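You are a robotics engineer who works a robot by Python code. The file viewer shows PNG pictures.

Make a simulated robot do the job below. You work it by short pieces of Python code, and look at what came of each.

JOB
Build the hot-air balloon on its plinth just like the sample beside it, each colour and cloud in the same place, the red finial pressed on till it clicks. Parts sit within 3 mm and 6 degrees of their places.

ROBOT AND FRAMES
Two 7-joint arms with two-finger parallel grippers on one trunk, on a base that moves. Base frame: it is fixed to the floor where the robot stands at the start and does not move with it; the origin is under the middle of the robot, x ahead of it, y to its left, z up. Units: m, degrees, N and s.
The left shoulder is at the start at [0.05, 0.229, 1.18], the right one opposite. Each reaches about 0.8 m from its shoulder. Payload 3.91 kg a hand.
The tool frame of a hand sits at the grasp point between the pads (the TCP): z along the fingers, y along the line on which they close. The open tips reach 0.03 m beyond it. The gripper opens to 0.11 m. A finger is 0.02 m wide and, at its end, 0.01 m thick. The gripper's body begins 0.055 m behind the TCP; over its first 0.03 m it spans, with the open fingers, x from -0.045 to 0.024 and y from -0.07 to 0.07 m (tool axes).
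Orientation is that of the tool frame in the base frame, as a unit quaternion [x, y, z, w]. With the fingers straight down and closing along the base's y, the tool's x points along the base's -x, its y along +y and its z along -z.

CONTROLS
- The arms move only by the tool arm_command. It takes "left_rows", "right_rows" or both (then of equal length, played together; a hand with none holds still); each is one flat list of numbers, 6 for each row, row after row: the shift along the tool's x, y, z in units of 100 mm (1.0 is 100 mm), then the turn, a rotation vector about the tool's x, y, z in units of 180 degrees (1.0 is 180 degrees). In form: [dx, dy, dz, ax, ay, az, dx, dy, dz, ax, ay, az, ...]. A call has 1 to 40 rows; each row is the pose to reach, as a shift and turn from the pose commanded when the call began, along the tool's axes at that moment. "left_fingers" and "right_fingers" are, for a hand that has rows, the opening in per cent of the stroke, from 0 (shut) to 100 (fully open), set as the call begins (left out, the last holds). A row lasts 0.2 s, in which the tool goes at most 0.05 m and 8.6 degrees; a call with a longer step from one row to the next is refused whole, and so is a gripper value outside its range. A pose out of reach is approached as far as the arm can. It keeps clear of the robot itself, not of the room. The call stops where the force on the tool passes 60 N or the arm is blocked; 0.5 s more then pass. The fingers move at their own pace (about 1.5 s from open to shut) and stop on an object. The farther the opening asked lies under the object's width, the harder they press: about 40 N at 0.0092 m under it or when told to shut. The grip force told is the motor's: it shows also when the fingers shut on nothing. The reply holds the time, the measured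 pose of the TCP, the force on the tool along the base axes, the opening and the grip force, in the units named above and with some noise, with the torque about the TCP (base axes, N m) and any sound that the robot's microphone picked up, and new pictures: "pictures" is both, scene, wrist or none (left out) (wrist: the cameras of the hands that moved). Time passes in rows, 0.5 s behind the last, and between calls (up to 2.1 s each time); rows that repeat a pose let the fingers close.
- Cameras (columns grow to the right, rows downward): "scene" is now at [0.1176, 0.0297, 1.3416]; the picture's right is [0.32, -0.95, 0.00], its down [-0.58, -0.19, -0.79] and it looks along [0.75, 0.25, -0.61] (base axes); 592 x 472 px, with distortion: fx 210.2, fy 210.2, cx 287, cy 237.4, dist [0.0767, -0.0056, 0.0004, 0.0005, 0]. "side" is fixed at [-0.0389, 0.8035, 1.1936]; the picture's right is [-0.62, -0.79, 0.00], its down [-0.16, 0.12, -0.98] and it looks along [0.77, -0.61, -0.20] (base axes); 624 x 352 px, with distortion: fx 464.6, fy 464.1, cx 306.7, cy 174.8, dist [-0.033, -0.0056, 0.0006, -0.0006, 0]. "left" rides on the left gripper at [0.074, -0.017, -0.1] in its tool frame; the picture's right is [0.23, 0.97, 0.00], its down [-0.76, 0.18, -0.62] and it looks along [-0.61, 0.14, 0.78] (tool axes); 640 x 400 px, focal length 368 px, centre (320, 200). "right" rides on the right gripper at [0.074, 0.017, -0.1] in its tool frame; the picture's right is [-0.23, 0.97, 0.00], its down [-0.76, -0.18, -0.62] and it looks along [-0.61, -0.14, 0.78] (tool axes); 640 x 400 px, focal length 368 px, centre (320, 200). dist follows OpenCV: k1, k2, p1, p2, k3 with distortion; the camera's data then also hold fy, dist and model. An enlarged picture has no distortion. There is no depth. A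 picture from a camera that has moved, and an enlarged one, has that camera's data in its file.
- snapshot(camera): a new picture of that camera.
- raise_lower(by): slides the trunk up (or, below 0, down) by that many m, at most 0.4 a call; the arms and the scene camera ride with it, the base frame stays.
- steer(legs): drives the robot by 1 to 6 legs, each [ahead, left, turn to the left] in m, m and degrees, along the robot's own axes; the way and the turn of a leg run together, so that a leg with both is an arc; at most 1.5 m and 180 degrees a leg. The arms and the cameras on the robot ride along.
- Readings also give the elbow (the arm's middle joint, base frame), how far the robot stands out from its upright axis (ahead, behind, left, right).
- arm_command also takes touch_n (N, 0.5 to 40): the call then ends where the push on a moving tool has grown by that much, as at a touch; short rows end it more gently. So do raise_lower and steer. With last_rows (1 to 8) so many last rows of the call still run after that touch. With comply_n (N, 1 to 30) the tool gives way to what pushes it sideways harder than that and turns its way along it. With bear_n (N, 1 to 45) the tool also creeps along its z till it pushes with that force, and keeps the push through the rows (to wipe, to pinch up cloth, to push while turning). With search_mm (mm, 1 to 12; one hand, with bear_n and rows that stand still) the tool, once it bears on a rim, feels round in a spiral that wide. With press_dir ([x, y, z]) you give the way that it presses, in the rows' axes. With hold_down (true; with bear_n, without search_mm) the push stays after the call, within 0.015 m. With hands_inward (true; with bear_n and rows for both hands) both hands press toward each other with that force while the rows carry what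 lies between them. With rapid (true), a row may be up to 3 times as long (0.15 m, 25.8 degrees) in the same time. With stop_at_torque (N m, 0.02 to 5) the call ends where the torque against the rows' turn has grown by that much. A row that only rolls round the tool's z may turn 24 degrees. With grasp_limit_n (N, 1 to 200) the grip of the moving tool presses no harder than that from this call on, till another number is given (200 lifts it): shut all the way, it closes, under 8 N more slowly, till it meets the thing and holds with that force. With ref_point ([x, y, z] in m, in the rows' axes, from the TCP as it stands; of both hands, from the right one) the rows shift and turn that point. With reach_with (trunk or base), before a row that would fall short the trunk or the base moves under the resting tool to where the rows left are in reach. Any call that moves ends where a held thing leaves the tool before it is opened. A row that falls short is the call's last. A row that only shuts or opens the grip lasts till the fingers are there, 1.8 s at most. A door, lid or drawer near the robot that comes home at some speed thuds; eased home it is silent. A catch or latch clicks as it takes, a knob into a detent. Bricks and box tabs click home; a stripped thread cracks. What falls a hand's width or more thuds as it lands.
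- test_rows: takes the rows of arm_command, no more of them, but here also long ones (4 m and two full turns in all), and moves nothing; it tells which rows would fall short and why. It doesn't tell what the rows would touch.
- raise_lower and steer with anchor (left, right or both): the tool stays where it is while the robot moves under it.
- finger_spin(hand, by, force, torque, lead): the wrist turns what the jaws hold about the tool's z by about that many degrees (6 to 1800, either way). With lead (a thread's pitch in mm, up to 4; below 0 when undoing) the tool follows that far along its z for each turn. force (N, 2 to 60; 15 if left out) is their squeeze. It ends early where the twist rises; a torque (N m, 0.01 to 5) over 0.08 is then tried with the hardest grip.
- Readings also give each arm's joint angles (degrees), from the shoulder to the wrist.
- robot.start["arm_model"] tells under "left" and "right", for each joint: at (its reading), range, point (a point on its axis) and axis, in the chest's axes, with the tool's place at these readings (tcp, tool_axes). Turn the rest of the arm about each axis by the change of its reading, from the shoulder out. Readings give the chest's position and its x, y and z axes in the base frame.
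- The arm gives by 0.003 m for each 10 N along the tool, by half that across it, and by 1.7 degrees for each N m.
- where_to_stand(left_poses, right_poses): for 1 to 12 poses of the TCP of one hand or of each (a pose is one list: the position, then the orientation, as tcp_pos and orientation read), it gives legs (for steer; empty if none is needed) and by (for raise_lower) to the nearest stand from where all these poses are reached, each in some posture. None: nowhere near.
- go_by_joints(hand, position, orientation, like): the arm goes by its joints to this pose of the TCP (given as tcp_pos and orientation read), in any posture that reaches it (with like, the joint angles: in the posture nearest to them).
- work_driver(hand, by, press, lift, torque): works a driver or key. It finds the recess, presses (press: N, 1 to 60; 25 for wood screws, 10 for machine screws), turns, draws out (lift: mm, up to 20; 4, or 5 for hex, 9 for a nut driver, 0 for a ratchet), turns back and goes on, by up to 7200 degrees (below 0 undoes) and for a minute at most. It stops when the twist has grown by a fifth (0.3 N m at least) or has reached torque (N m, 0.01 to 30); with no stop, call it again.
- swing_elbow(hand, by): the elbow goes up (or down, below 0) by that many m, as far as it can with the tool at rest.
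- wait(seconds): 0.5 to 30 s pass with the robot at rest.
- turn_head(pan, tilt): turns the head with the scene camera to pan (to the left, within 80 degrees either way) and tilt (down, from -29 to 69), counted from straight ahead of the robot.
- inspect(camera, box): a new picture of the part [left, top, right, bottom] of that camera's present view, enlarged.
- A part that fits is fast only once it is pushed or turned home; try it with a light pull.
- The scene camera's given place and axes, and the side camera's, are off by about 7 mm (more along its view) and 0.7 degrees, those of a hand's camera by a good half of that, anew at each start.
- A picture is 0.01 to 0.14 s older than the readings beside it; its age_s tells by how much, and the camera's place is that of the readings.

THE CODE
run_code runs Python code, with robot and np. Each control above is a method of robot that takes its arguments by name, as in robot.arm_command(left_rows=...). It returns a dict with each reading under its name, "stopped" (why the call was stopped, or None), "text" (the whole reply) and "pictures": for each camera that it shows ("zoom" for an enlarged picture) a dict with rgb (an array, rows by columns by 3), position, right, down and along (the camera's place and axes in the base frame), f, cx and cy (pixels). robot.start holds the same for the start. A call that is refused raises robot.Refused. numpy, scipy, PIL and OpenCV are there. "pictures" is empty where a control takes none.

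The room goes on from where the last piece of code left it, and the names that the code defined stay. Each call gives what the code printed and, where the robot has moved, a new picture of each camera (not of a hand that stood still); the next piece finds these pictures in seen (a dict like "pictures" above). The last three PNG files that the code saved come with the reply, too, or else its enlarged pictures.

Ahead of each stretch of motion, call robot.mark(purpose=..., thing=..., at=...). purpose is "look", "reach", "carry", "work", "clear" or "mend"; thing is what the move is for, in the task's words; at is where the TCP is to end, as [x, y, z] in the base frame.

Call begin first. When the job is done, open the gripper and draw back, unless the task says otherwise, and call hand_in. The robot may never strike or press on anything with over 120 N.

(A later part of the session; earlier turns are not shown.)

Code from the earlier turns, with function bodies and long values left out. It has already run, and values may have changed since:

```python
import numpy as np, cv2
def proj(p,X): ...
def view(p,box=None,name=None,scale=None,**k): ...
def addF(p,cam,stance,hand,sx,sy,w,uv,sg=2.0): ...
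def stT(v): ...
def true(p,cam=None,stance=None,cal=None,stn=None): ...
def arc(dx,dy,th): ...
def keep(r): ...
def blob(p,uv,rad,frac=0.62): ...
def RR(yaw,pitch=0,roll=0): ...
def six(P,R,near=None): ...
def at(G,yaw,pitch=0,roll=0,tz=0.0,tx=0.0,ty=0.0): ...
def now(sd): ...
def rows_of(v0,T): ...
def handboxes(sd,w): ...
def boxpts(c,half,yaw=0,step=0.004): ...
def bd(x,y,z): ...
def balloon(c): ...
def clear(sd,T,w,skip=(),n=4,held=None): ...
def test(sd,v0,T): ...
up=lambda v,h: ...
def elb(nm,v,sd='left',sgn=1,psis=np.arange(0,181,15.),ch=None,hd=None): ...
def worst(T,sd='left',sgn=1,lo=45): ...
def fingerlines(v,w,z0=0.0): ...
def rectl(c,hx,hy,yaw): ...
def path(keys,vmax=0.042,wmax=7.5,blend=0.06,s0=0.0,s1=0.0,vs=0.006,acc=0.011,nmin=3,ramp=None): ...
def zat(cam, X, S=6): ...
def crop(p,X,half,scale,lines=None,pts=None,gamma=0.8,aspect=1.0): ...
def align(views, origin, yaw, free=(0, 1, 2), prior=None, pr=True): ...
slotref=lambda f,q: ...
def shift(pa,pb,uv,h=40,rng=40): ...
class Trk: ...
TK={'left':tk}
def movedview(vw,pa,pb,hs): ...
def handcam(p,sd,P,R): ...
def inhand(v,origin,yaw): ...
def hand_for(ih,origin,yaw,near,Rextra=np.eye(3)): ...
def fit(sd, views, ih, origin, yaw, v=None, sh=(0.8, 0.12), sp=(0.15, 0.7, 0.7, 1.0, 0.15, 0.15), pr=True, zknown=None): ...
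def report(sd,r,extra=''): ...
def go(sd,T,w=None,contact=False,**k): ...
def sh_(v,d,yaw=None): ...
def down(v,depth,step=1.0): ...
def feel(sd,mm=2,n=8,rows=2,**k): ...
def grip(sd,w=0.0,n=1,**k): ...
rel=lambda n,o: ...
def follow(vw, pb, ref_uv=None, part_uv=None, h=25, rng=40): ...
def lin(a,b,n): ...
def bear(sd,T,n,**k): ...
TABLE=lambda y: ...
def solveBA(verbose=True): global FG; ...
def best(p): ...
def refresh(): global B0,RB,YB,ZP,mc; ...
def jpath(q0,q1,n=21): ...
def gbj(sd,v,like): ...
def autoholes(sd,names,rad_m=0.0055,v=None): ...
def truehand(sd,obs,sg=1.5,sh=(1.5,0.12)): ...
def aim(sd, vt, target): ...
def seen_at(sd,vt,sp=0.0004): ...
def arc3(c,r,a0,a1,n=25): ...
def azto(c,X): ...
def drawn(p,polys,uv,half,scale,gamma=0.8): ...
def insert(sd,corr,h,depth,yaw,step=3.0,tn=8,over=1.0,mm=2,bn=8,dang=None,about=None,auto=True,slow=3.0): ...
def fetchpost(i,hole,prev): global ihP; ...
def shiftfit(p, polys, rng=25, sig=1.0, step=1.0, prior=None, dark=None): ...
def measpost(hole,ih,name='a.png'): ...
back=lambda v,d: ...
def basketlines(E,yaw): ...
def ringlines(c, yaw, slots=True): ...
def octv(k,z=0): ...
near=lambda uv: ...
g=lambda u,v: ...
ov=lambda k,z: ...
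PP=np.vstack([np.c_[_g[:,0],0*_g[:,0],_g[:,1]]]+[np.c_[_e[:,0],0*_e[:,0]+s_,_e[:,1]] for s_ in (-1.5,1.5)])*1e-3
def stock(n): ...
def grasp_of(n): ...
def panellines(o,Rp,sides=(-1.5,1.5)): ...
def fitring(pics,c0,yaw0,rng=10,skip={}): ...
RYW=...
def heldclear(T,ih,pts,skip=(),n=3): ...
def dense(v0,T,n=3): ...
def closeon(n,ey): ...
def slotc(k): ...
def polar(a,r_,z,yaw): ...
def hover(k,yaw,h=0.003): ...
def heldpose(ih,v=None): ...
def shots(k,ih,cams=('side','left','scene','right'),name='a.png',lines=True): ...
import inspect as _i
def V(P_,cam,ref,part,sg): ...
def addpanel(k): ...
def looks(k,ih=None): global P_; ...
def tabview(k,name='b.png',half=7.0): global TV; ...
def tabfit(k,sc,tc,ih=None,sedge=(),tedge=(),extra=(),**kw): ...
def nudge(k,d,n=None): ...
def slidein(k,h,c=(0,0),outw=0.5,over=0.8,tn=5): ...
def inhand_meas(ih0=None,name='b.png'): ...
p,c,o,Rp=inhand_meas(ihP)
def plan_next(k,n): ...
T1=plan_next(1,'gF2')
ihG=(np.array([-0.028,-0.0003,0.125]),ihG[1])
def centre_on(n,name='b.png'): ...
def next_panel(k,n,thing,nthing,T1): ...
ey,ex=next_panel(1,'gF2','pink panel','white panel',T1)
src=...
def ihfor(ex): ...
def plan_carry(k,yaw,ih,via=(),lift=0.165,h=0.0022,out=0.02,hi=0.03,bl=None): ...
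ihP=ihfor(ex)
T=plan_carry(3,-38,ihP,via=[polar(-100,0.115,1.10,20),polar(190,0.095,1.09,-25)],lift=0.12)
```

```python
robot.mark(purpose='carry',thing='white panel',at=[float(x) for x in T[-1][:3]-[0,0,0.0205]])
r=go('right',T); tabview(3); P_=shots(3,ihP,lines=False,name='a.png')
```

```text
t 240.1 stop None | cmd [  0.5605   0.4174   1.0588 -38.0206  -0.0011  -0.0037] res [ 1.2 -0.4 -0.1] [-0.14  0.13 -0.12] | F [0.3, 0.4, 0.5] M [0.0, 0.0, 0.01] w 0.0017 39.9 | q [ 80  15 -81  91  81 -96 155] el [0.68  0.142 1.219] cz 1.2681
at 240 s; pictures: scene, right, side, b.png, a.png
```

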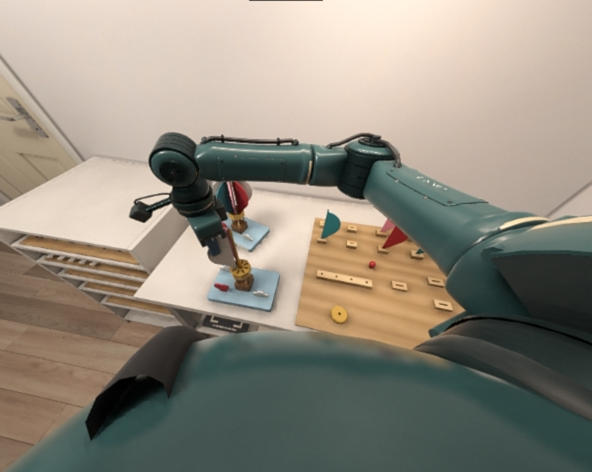

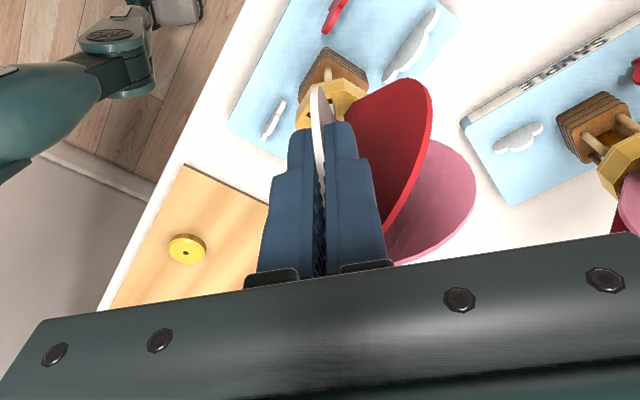

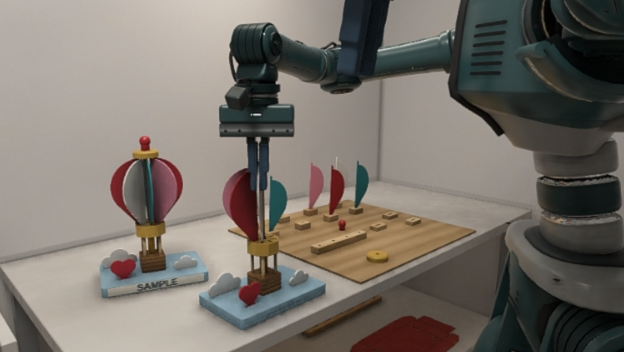

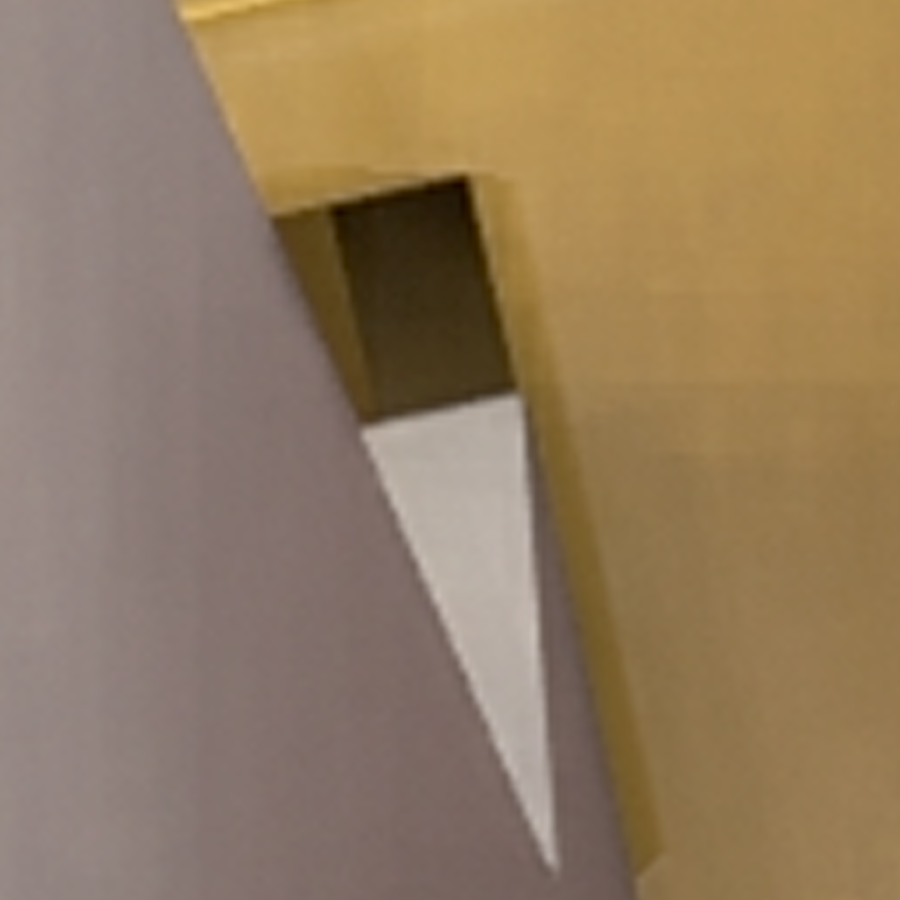

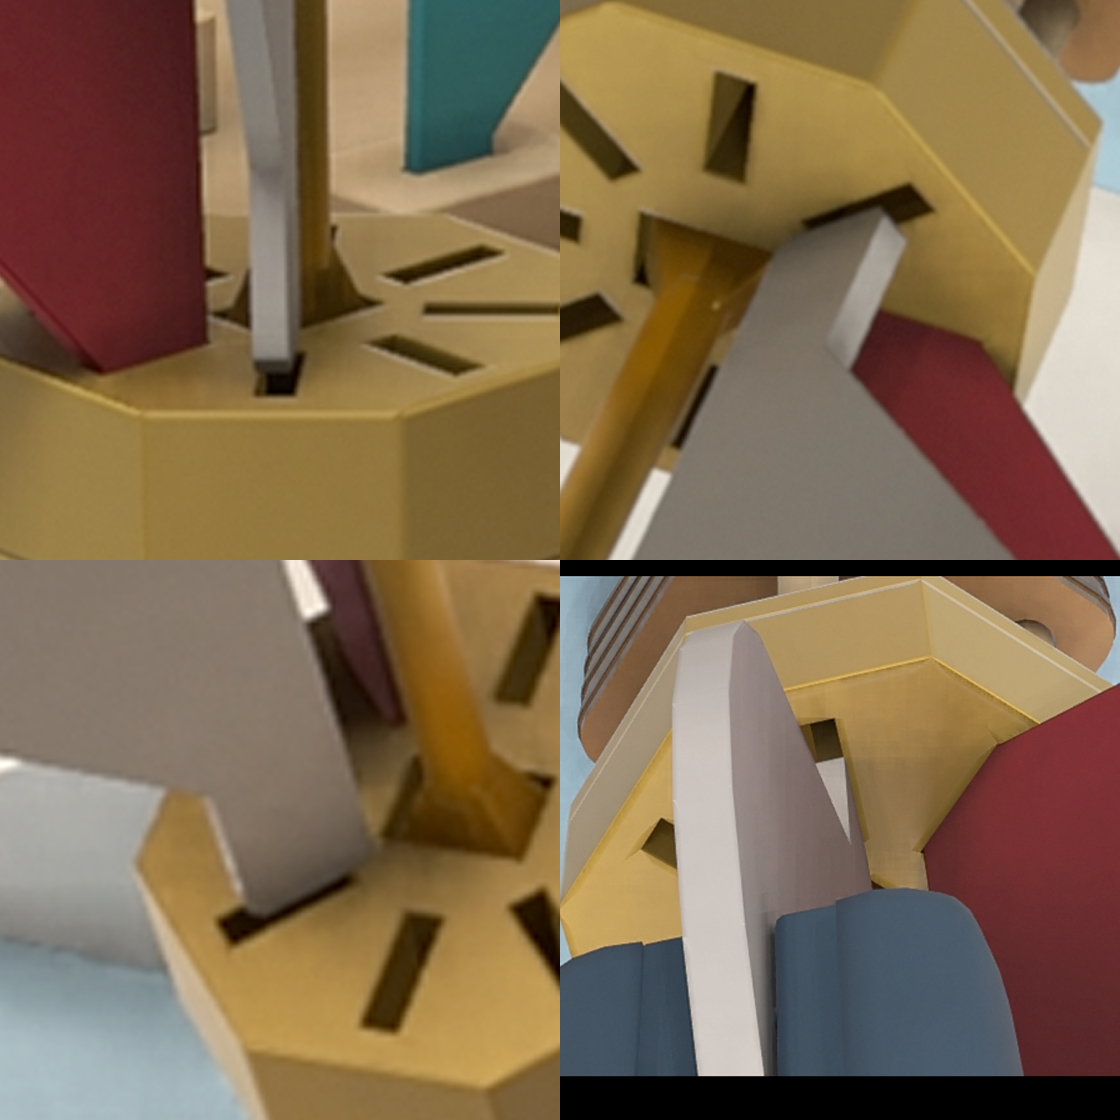

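```python
sv=V(P_,'side',[((6,-1.75,0),(255,396)),((6,1.75,0),(296,396)),((-6,1.75,0),(304,353))],[((5.5,-1.5,1),(252,360)),((5.5,1.5,1),(290,360))],1.0)
lv=V(P_,'left',[((6,1.75,0),(914,183)),((6,-1.75,0),(935,209)),((-6,1.75,0),(802,222))],[((5.5,1.5,1),(881,209)),((5.5,-1.5,1),(907,238))],1.5)
d,ih2,vt=tabfit(3,(468,175),(518,393),ih=ihP,sedge=[(514,390)],tedge=[(636,895)],sp=(0.5,0.3,0.5,0.3,0.5,0.5))
d,ih2,vt=tabfit(3,(468,175),(518,393),ih=ihP,sedge=[(514,390)],tedge=[(636,895)],extra=[sv,lv],sp=(0.5,0.3,0.5,0.3,0.5,0.5))
```

```text
offset [-1.47 -0.58  2.75 -0.03  0.02  0.23] +- [0.38 0.09 0.87 0.32 0.51 0.43] | rms 0.44 max 1.4 hand [ 1.15 -0.22  0.41 -0.01 -0.06  0.01] part [-0.26  0.05  0.12 -0.   -0.03  0.23]
offset [-2.04 -0.48  1.43 -0.03  0.06  0.29] +- [0.16 0.07 0.27 0.32 0.51 0.42] | rms 0.54 max 1.8 hand [ 1.42 -0.51 -0.55 -0.02 -0.07  0.01] part [-0.43  0.08 -0.24 -0.   -0.    0.28]
at 240 s; pictures: none, as the robot has not moved
```

```python
def enter(k,c,h,dz=0.8):
    v0=TK['right'].v(); c=np.array(c,float); n=2 if np.linalg.norm(c)>0.8 else 1
    hs=min(h,1.0); L=[np.r_[c*(i+1)/n,-(h-hs)*(i+1)/n] for i in range(n)]
    L+=[np.r_[c,-z] for z in np.linspace(h-hs,h+dz,4)[1:]]
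    r=go('right',[sh_(v0,x,RYW+45*k) for x in L],touch_n=4,contact=True); tabview(k); return r
r=enter(3,(2.1,0.45),1.45); P_=shots(3,ihP,lines=False,name='a.png')
```

```text
t 241.2 stop None | cmd [  0.5586   0.4183   1.0566 -38.0234  -0.0013  -0.0077] res [ 1.2 -0.3  0.9] [-0.2   0.11 -0.15] | F [-0.9, 0.5, 1.2] M [0.01, -0.03, -0.01] w 0.0017 39.5 | q [ 80  15 -81  91  80 -96 155] el [0.68  0.144 1.219] cz 1.2681
at 241 s; pictures: scene, side, b.png, a.png
```

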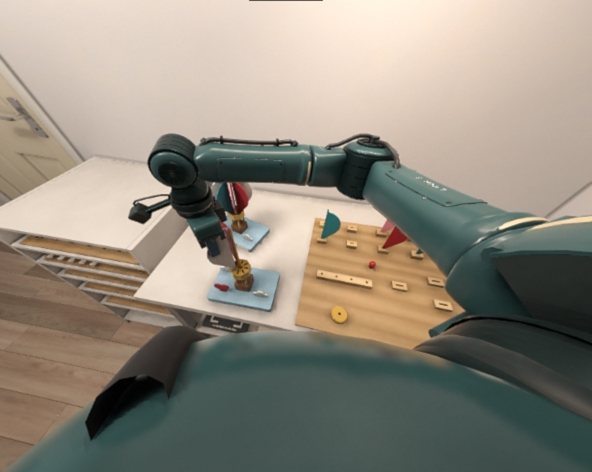

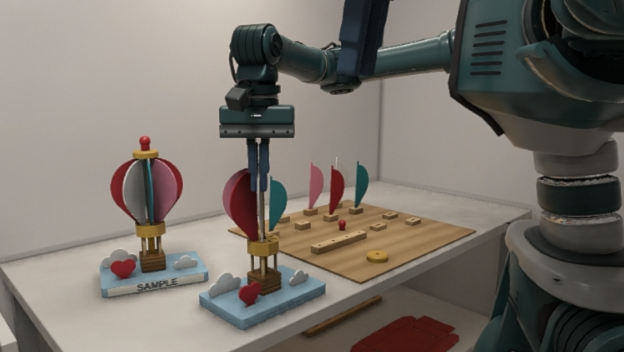

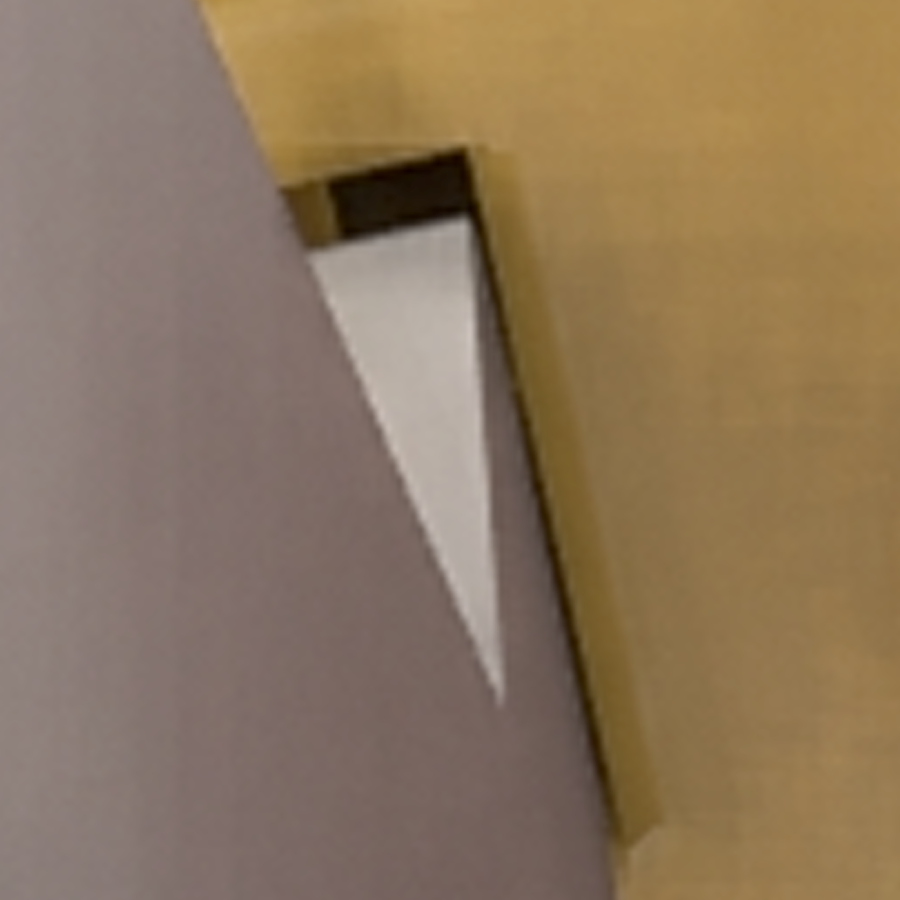

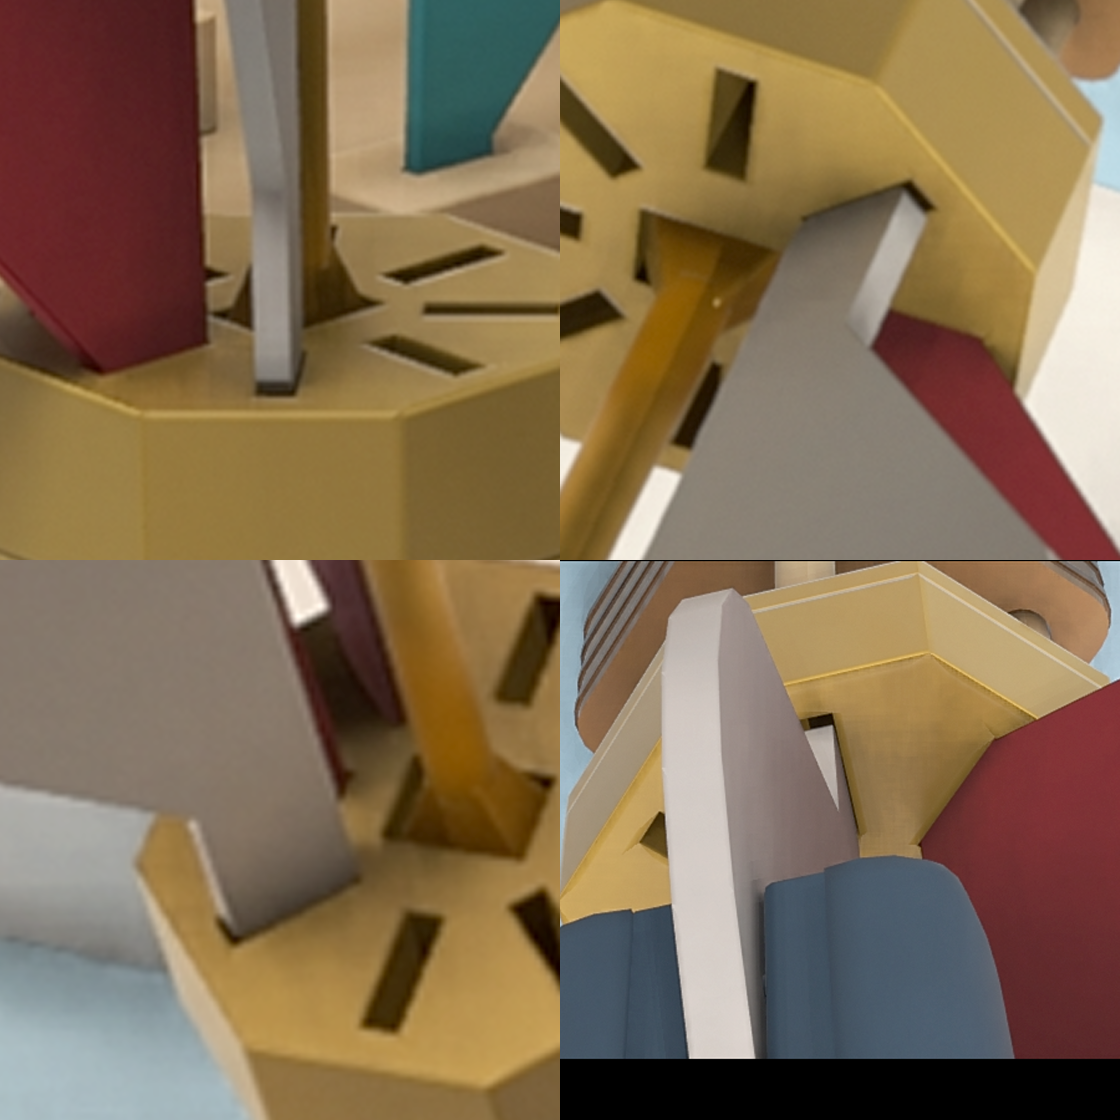

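```python
r=slidein(3,-0.4,(0.4,0.05),outw=0.7); P_=shots(3,ihP,lines=False,name='a.png'); T1=plan_next(3,'gF1')
```

```text
t 243.0 stop None | cmd [  0.5577   0.419    1.0383 -38.0262  -0.0003  -0.011 ] res [ 1.1 -0.   1. ] [-0.21  0.04 -0.16] | F [-0.2, -0.5, 1.6] M [-0.06, -0.04, 0.0] w 0.0017 39.7 | q [ 78  14 -82  91  79 -95 155] el [0.677 0.145 1.21 ] cz 1.2681
went 18.3 of 17.6
26 ['pan3-tip 5', 'gF1-tip 5', 'pan2-finger 10', 'mast-tip 16', 'pan1-tip 29', 'hgF1-tip 79']
every row is in reach
at 243 s; pictures: scene, right, side, a.png
```

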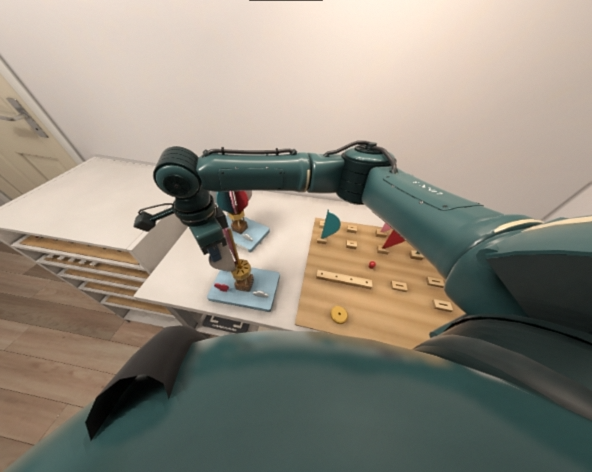

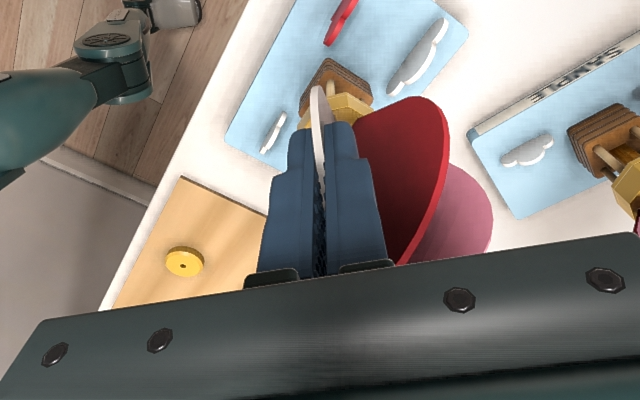

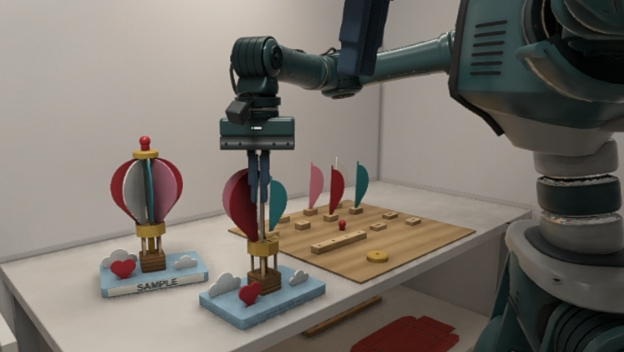

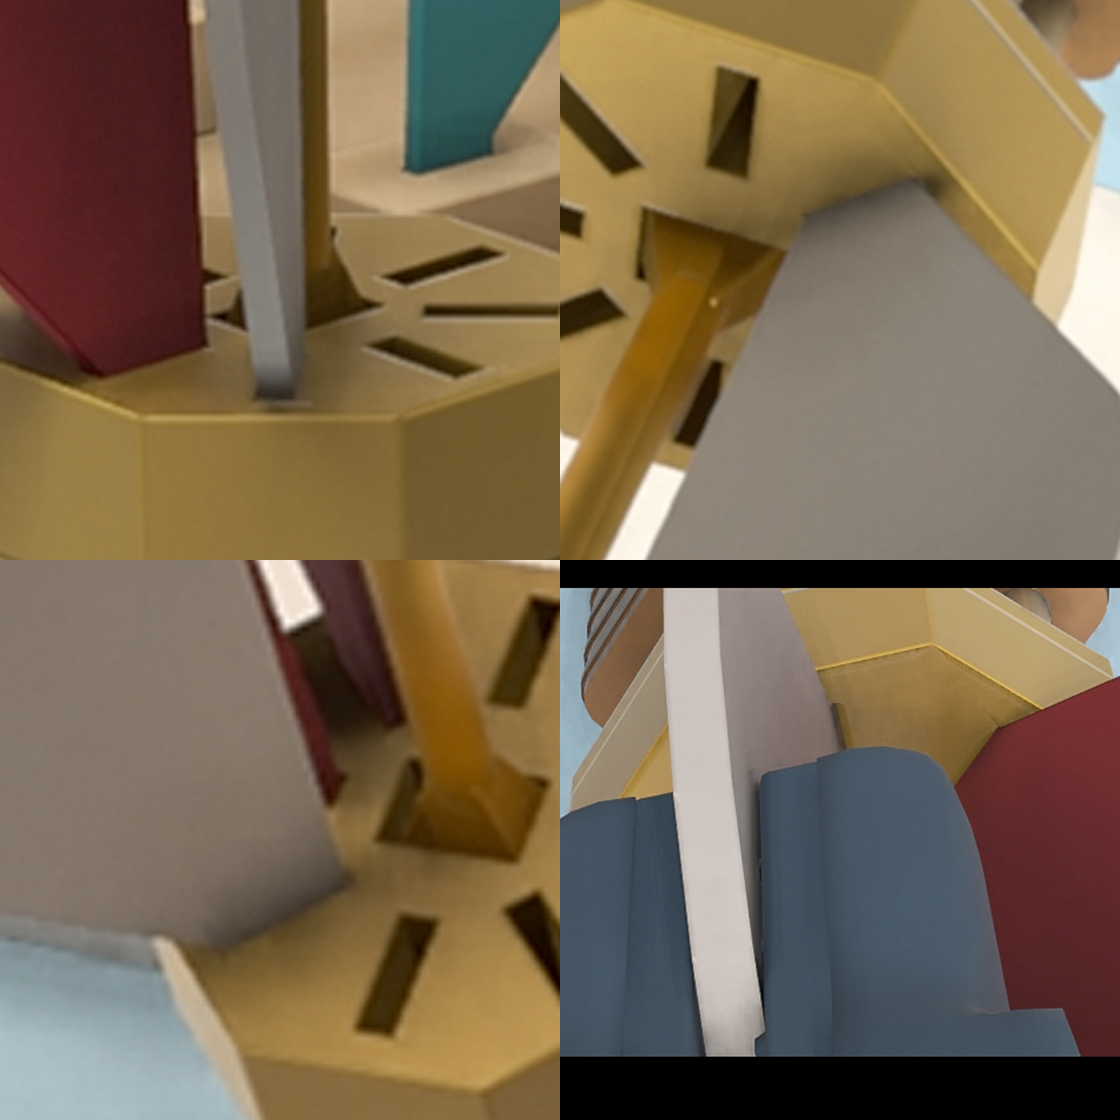

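```python
ey,ex=next_panel(3,'gF1','white panel','teal panel',T1); print(ey,ex)
```

```text
t 243.8 stop None | cmd [  0.5577   0.419    1.0383 -38.0262  -0.0003  -0.011 ]  | F [0.1, 0.4, -0.7] M [0.0, -0.03, 0.02] w 0.0119 0.0 | q [ 78  14 -82  91  79 -95 155] el [0.677 0.145 1.21 ] cz 1.2681
t 249.4 stop None | cmd [ 0.8536  0.1698  0.9513 95.253   1.9988  0.0019] res [ 0.7 -1.6 -0.3] [-0.09  0.08  0.05] | F [0.2, -0.7, 0.5] M [0.0, -0.03, 0.02] w 0.0119 0.1 | q [ 68  59 -82  81  82 -77 -31] el [ 0.709 -0.093  1.204] cz 1.266
panel off: across 0.06, along -1.89 mm, q 1.14
0.07405841206395782 -1.8903048228487869
at 249 s; pictures: scene, right, side, c.png, b.png
```

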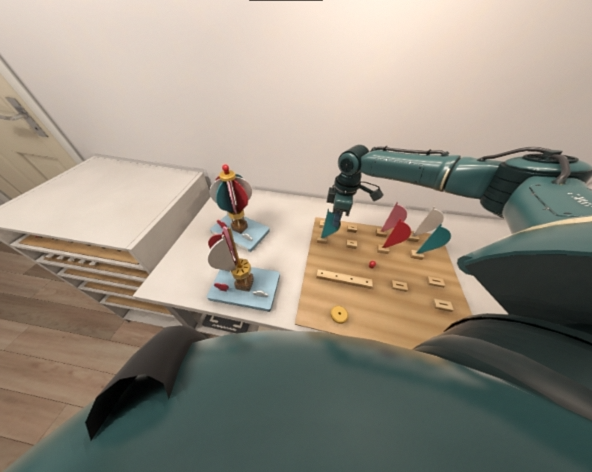

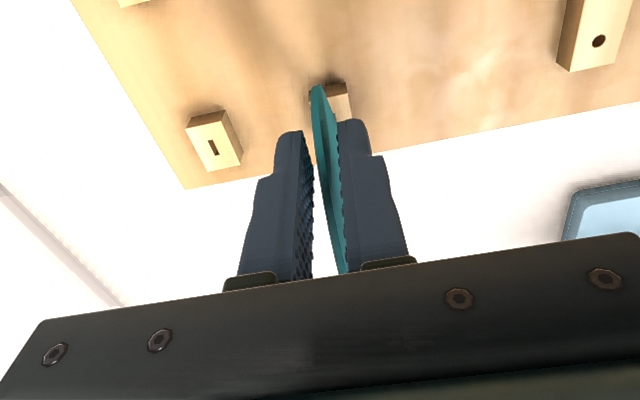

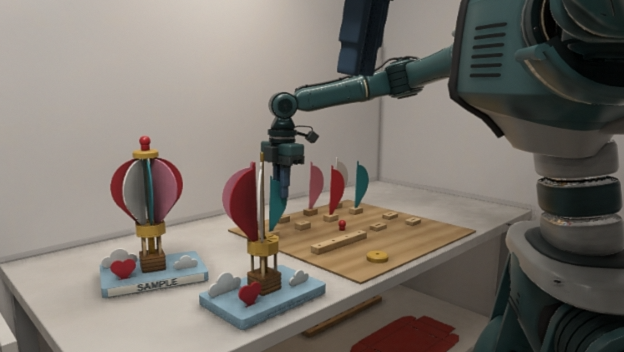

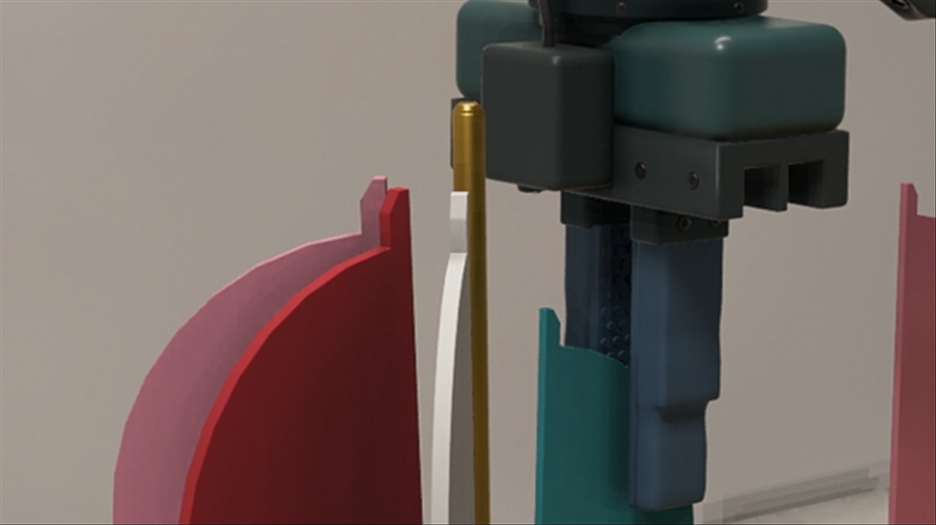

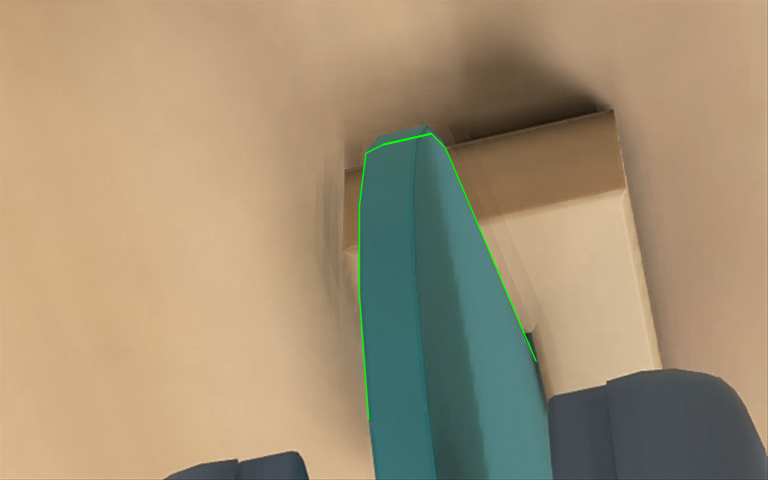

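```python
r=closeon('gF1',ey); ihP=ihfor(-1.4)
T=plan_carry(0,187,ihP,via=[],lift=0.13,out=0.03,hi=0.035)
```

```text
t 249.9 stop None | cmd [ 0.8536  0.1698  0.9513 95.253   1.9988  0.0019]  | F [-0.5, -0.6, -0.7] M [-0.02, 0.03, 0.0] w 0.0022 40.0 | q [ 68  59 -82  81  82 -77 -31] el [ 0.709 -0.093  1.204] cz 1.266
21 ['pan1-tip 15', 'mast-tip 33', 'pan2-finger 34', 'pan3-tip 43', 'hgF1-tip 81'] 
 early ['hgF1 14', 'board 33', 'ringP 63', 'hgB1 68', 'pan1 73', 'mast 76'] 
 late ['ringP 4', 'pan1 6', 'mast 9', 'pan2 14', 'pan3 20', 'postP1 26']
every row is in reach
at 250 s; pictures: scene, right, side
```

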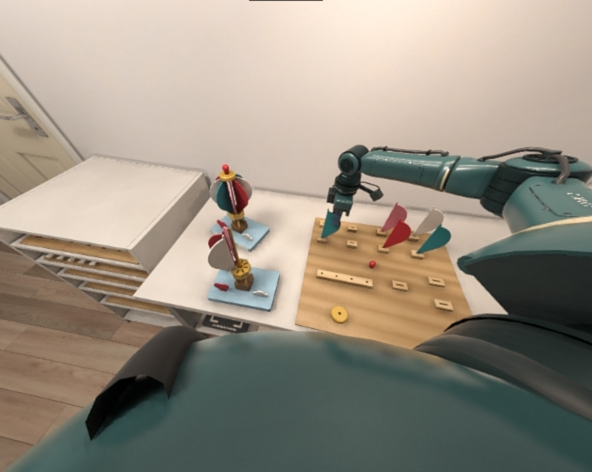

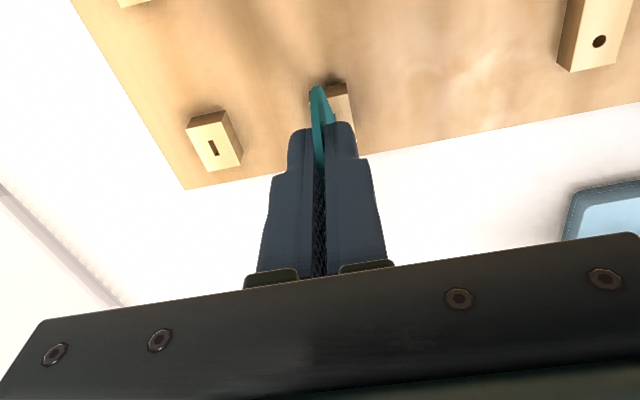

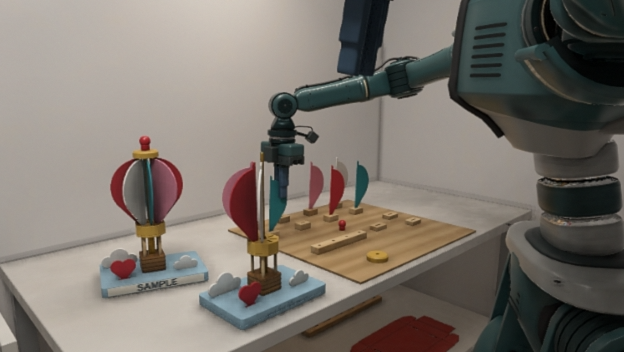

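```python
robot.mark(purpose='carry',thing='teal panel',at=[float(x) for x in T[-1][:3]-[0,0,0.0205]])
r=go('right',T); tabview(0); P_=shots(0,ihP,lines=False,name='a.png')
```

```text
t 254.6 stop None | cmd [  0.6427   0.3941   1.0588 186.9836  -0.0017  -0.0017] res [-0.3  0.6 -0.3] [ 0.16 -0.06  0.03] | F [0.2, 0.3, -0.9] M [-0.03, 0.01, 0.04] w 0.002 40.3 | q [ 82  24 -82  88  83 -94 -82] el [0.703 0.103 1.229] cz 1.2663
at 255 s; pictures: scene, right, side, b.png, a.png
```

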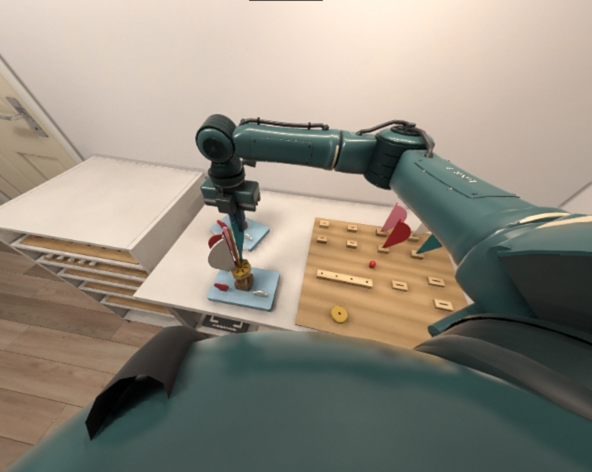

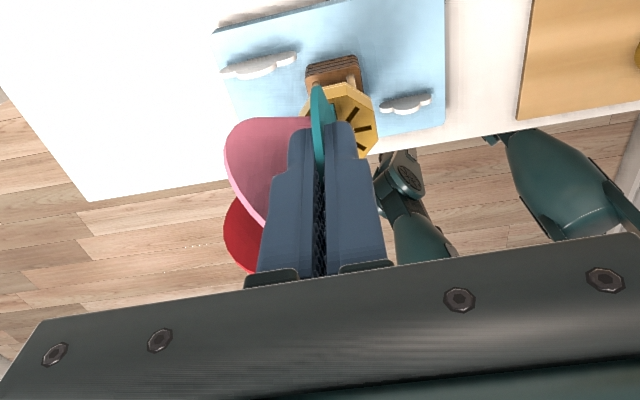

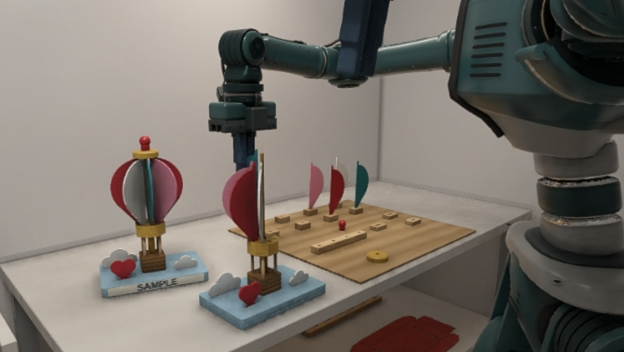

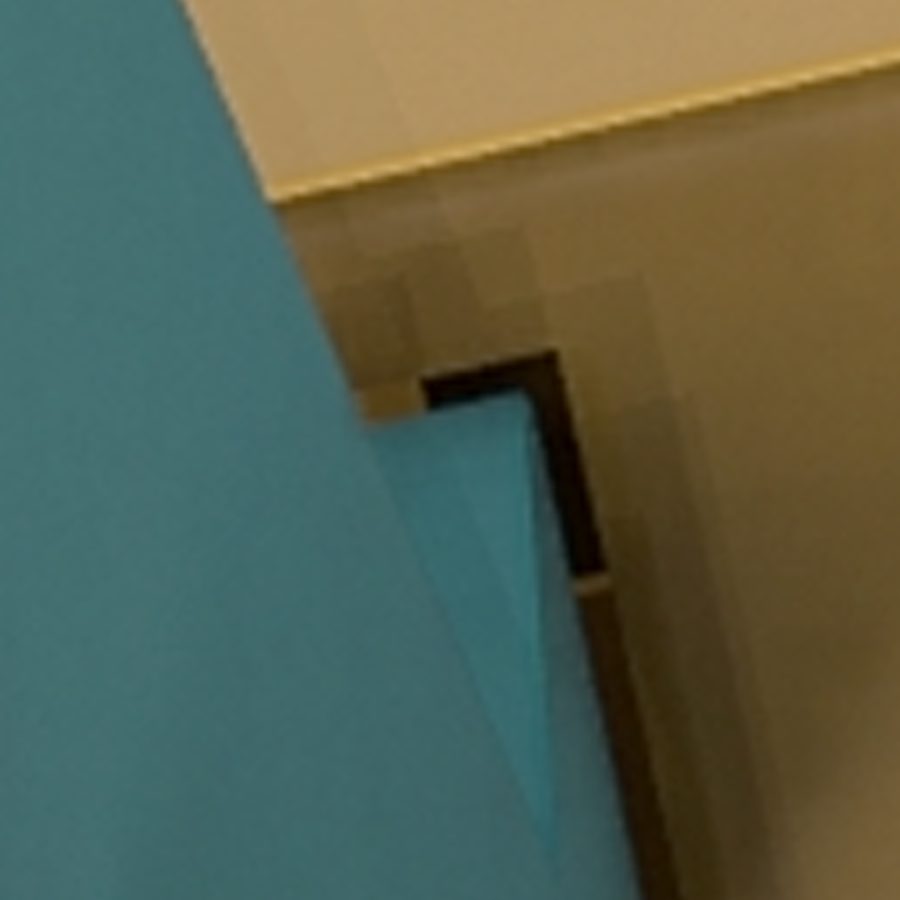

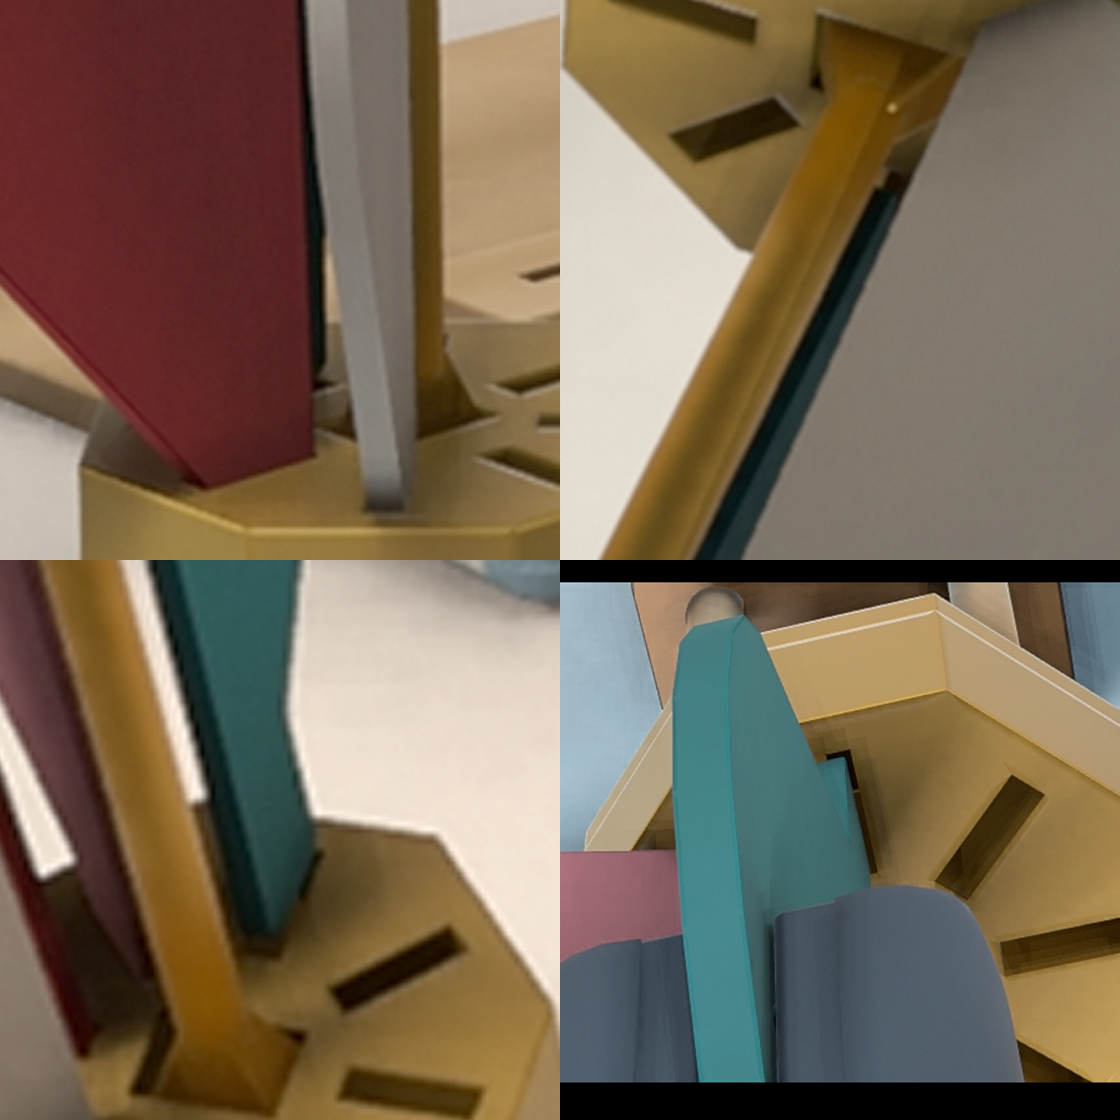

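```python
cv_=V(P_,'scene',[((-6,-1.75,0),(279,958)),((6,-1.75,0),(323,853))],[((-4.5,-1.5,0),(275,940)),((5.5,-1.5,1),(315,848)),((5.6,-1.5,18.2),(286,712))],1.2)
sv=V(P_,'side',[((-6,-1.75,0),(346,386))],[((-5.5,-1.5,1),(326,358))],1.5)
d,ih2,vt=tabfit(0,(557,350),(528,388),ih=ihP,sedge=[(680,895)],tedge=[(640,895)],sp=(0.5,0.3,0.5,0.3,0.5,0.5))
d,ih2,vt=tabfit(0,(557,350),(528,388),ih=ihP,sedge=[(680,895)],tedge=[(640,895)],extra=[sv,cv_],sp=(0.5,0.3,0.5,0.3,0.5,0.5))
```

```text
offset [ 1.17  0.17  1.66  0.01 -0.08 -0.01] +- [0.39 0.09 0.86 0.32 0.51 0.43] | rms 0.44 max 1.5 hand [ 1.22  0.34 -0.54  0.02 -0.07 -0.01] part [-0.22 -0.06  0.09  0.   -0.01 -0.  ]
offset [ 0.81  0.23  0.88  0.02  0.06 -0.05] +- [0.18 0.08 0.36 0.32 0.5  0.42] | rms 0.55 max 1.6 hand [ 0.99  0.34 -1.11  0.02 -0.05 -0.02] part [-0.33 -0.04 -0.13  0.01  0.12 -0.04]
at 255 s; pictures: none, as the robot has not moved
```

```python
r=enter(0,(-0.6,-0.1),1.1,dz=1.0); P_=shots(0,ihP,lines=False,name='a.png')
```

```text
t 255.6 stop None | cmd [  0.6421   0.3939   1.0566 186.9834  -0.0019  -0.0038] res [ 1.5 -0.4 -0.6] [0.14 0.   0.02] | F [-0.4, 0.4, -0.3] M [0.0, 0.01, -0.03] w 0.002 40.2 | q [ 82  24 -82  88  83 -94 -82] el [0.703 0.098 1.227] cz 1.2663
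at 256 s; pictures: scene, side, b.png, a.png
```

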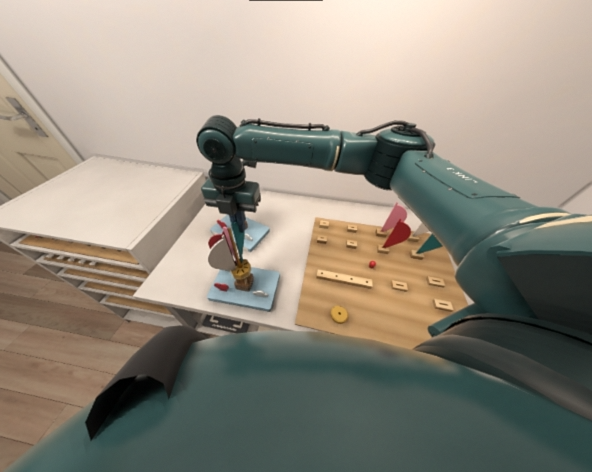

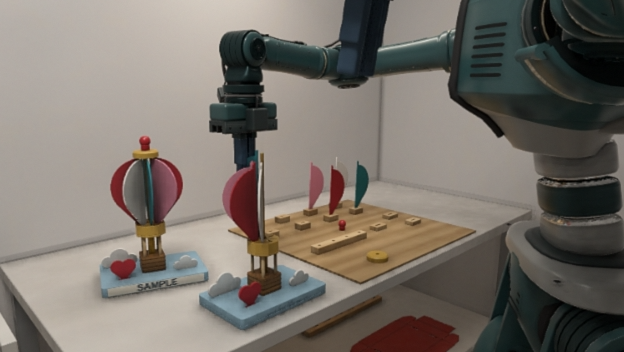

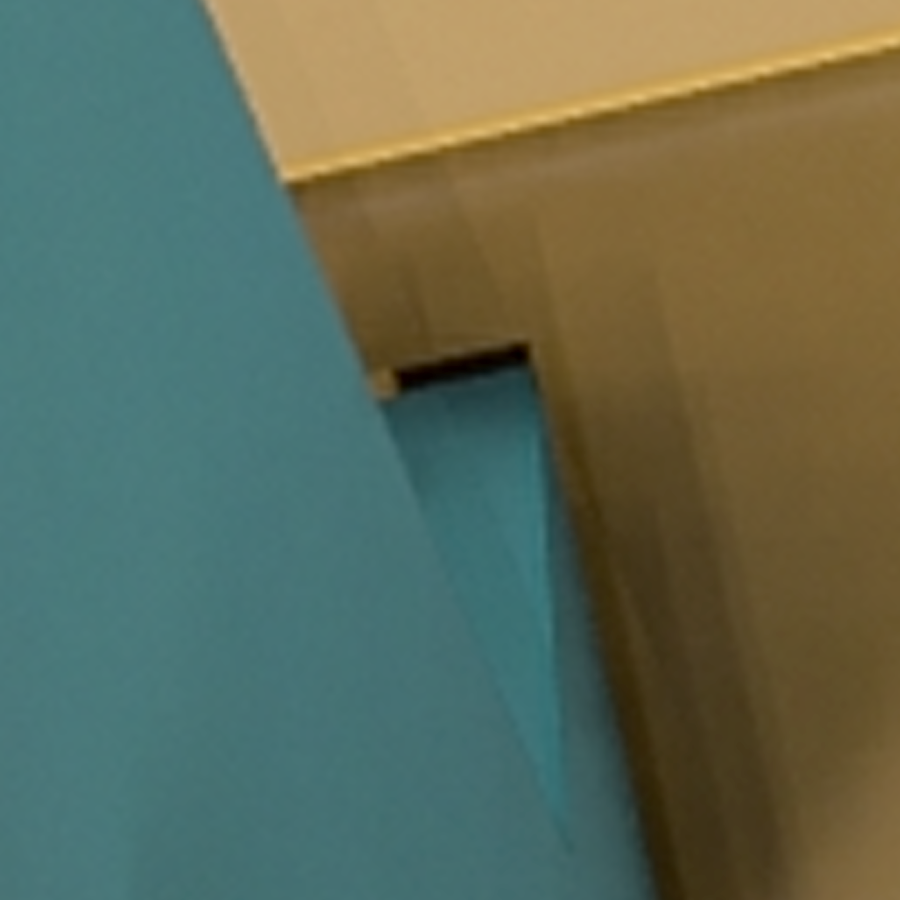

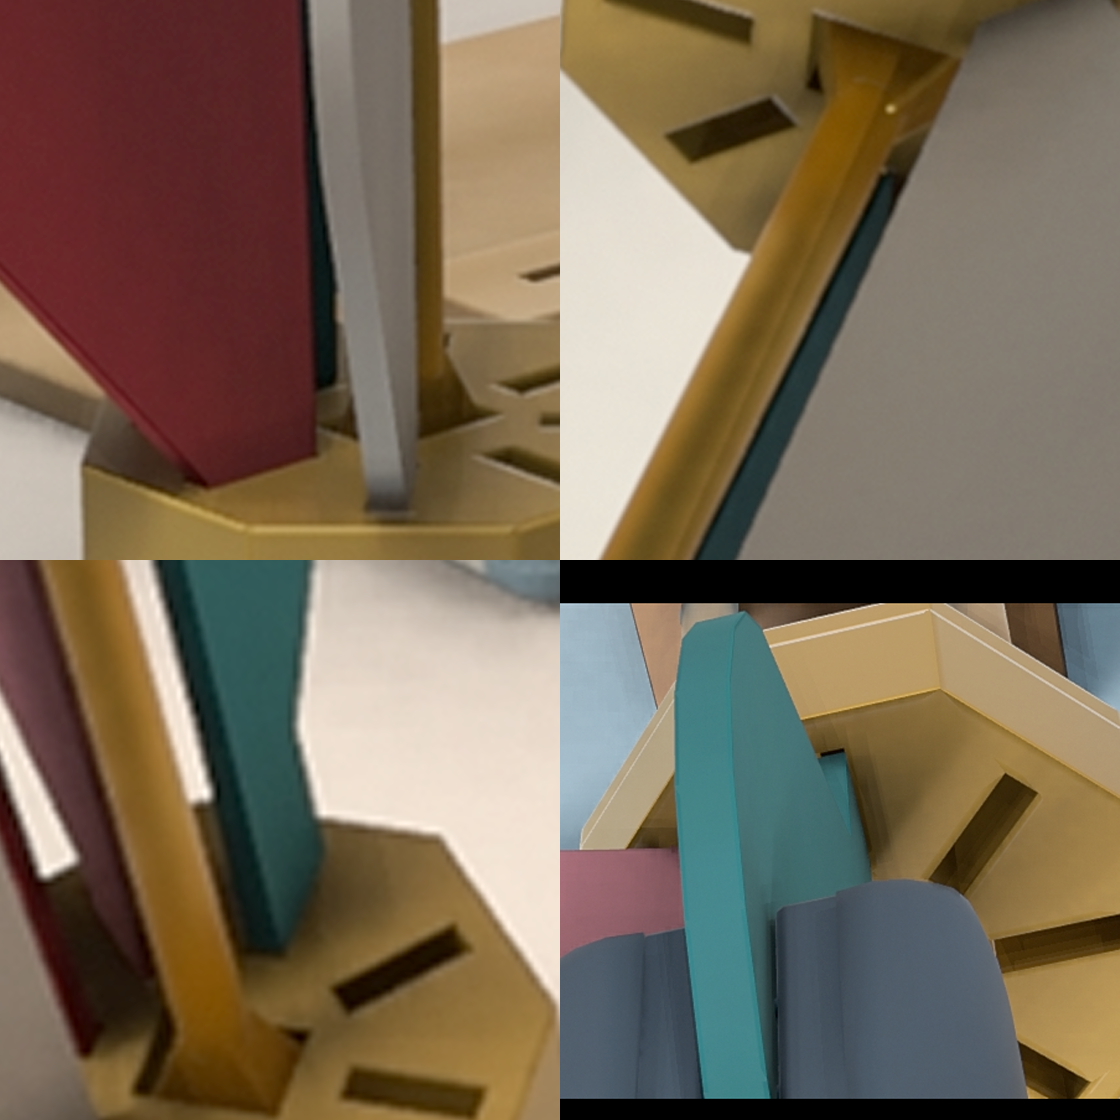

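```python
r=slidein(0,-0.7,(0.1,0.25),outw=0.5); P_=shots(0,ihP,lines=False,name='a.png'); T1=plan_next(0,'gF4')
```

```text
t 257.5 stop None | cmd [  0.6427   0.3942   1.0386 186.9833  -0.0017  -0.0078] res [-0.2 -0.6  2. ] [ 0.23  0.04 -0.02] | F [-0.2, 0.6, 1.5] M [-0.02, 0.05, 0.01] w 0.002 40.8 | q [ 81  24 -84  88  81 -92 -82] el [0.704 0.101 1.224] cz 1.2671
went 18.0 of 17.3
24 ['pan0-finger 5', 'gF4-tip 5', 'pan1-finger 8', 'mast-rail 26', 'pan2-finger 34', 'gB4-rail 39']
every row is in reach
at 258 s; pictures: scene, right, side, a.png
```

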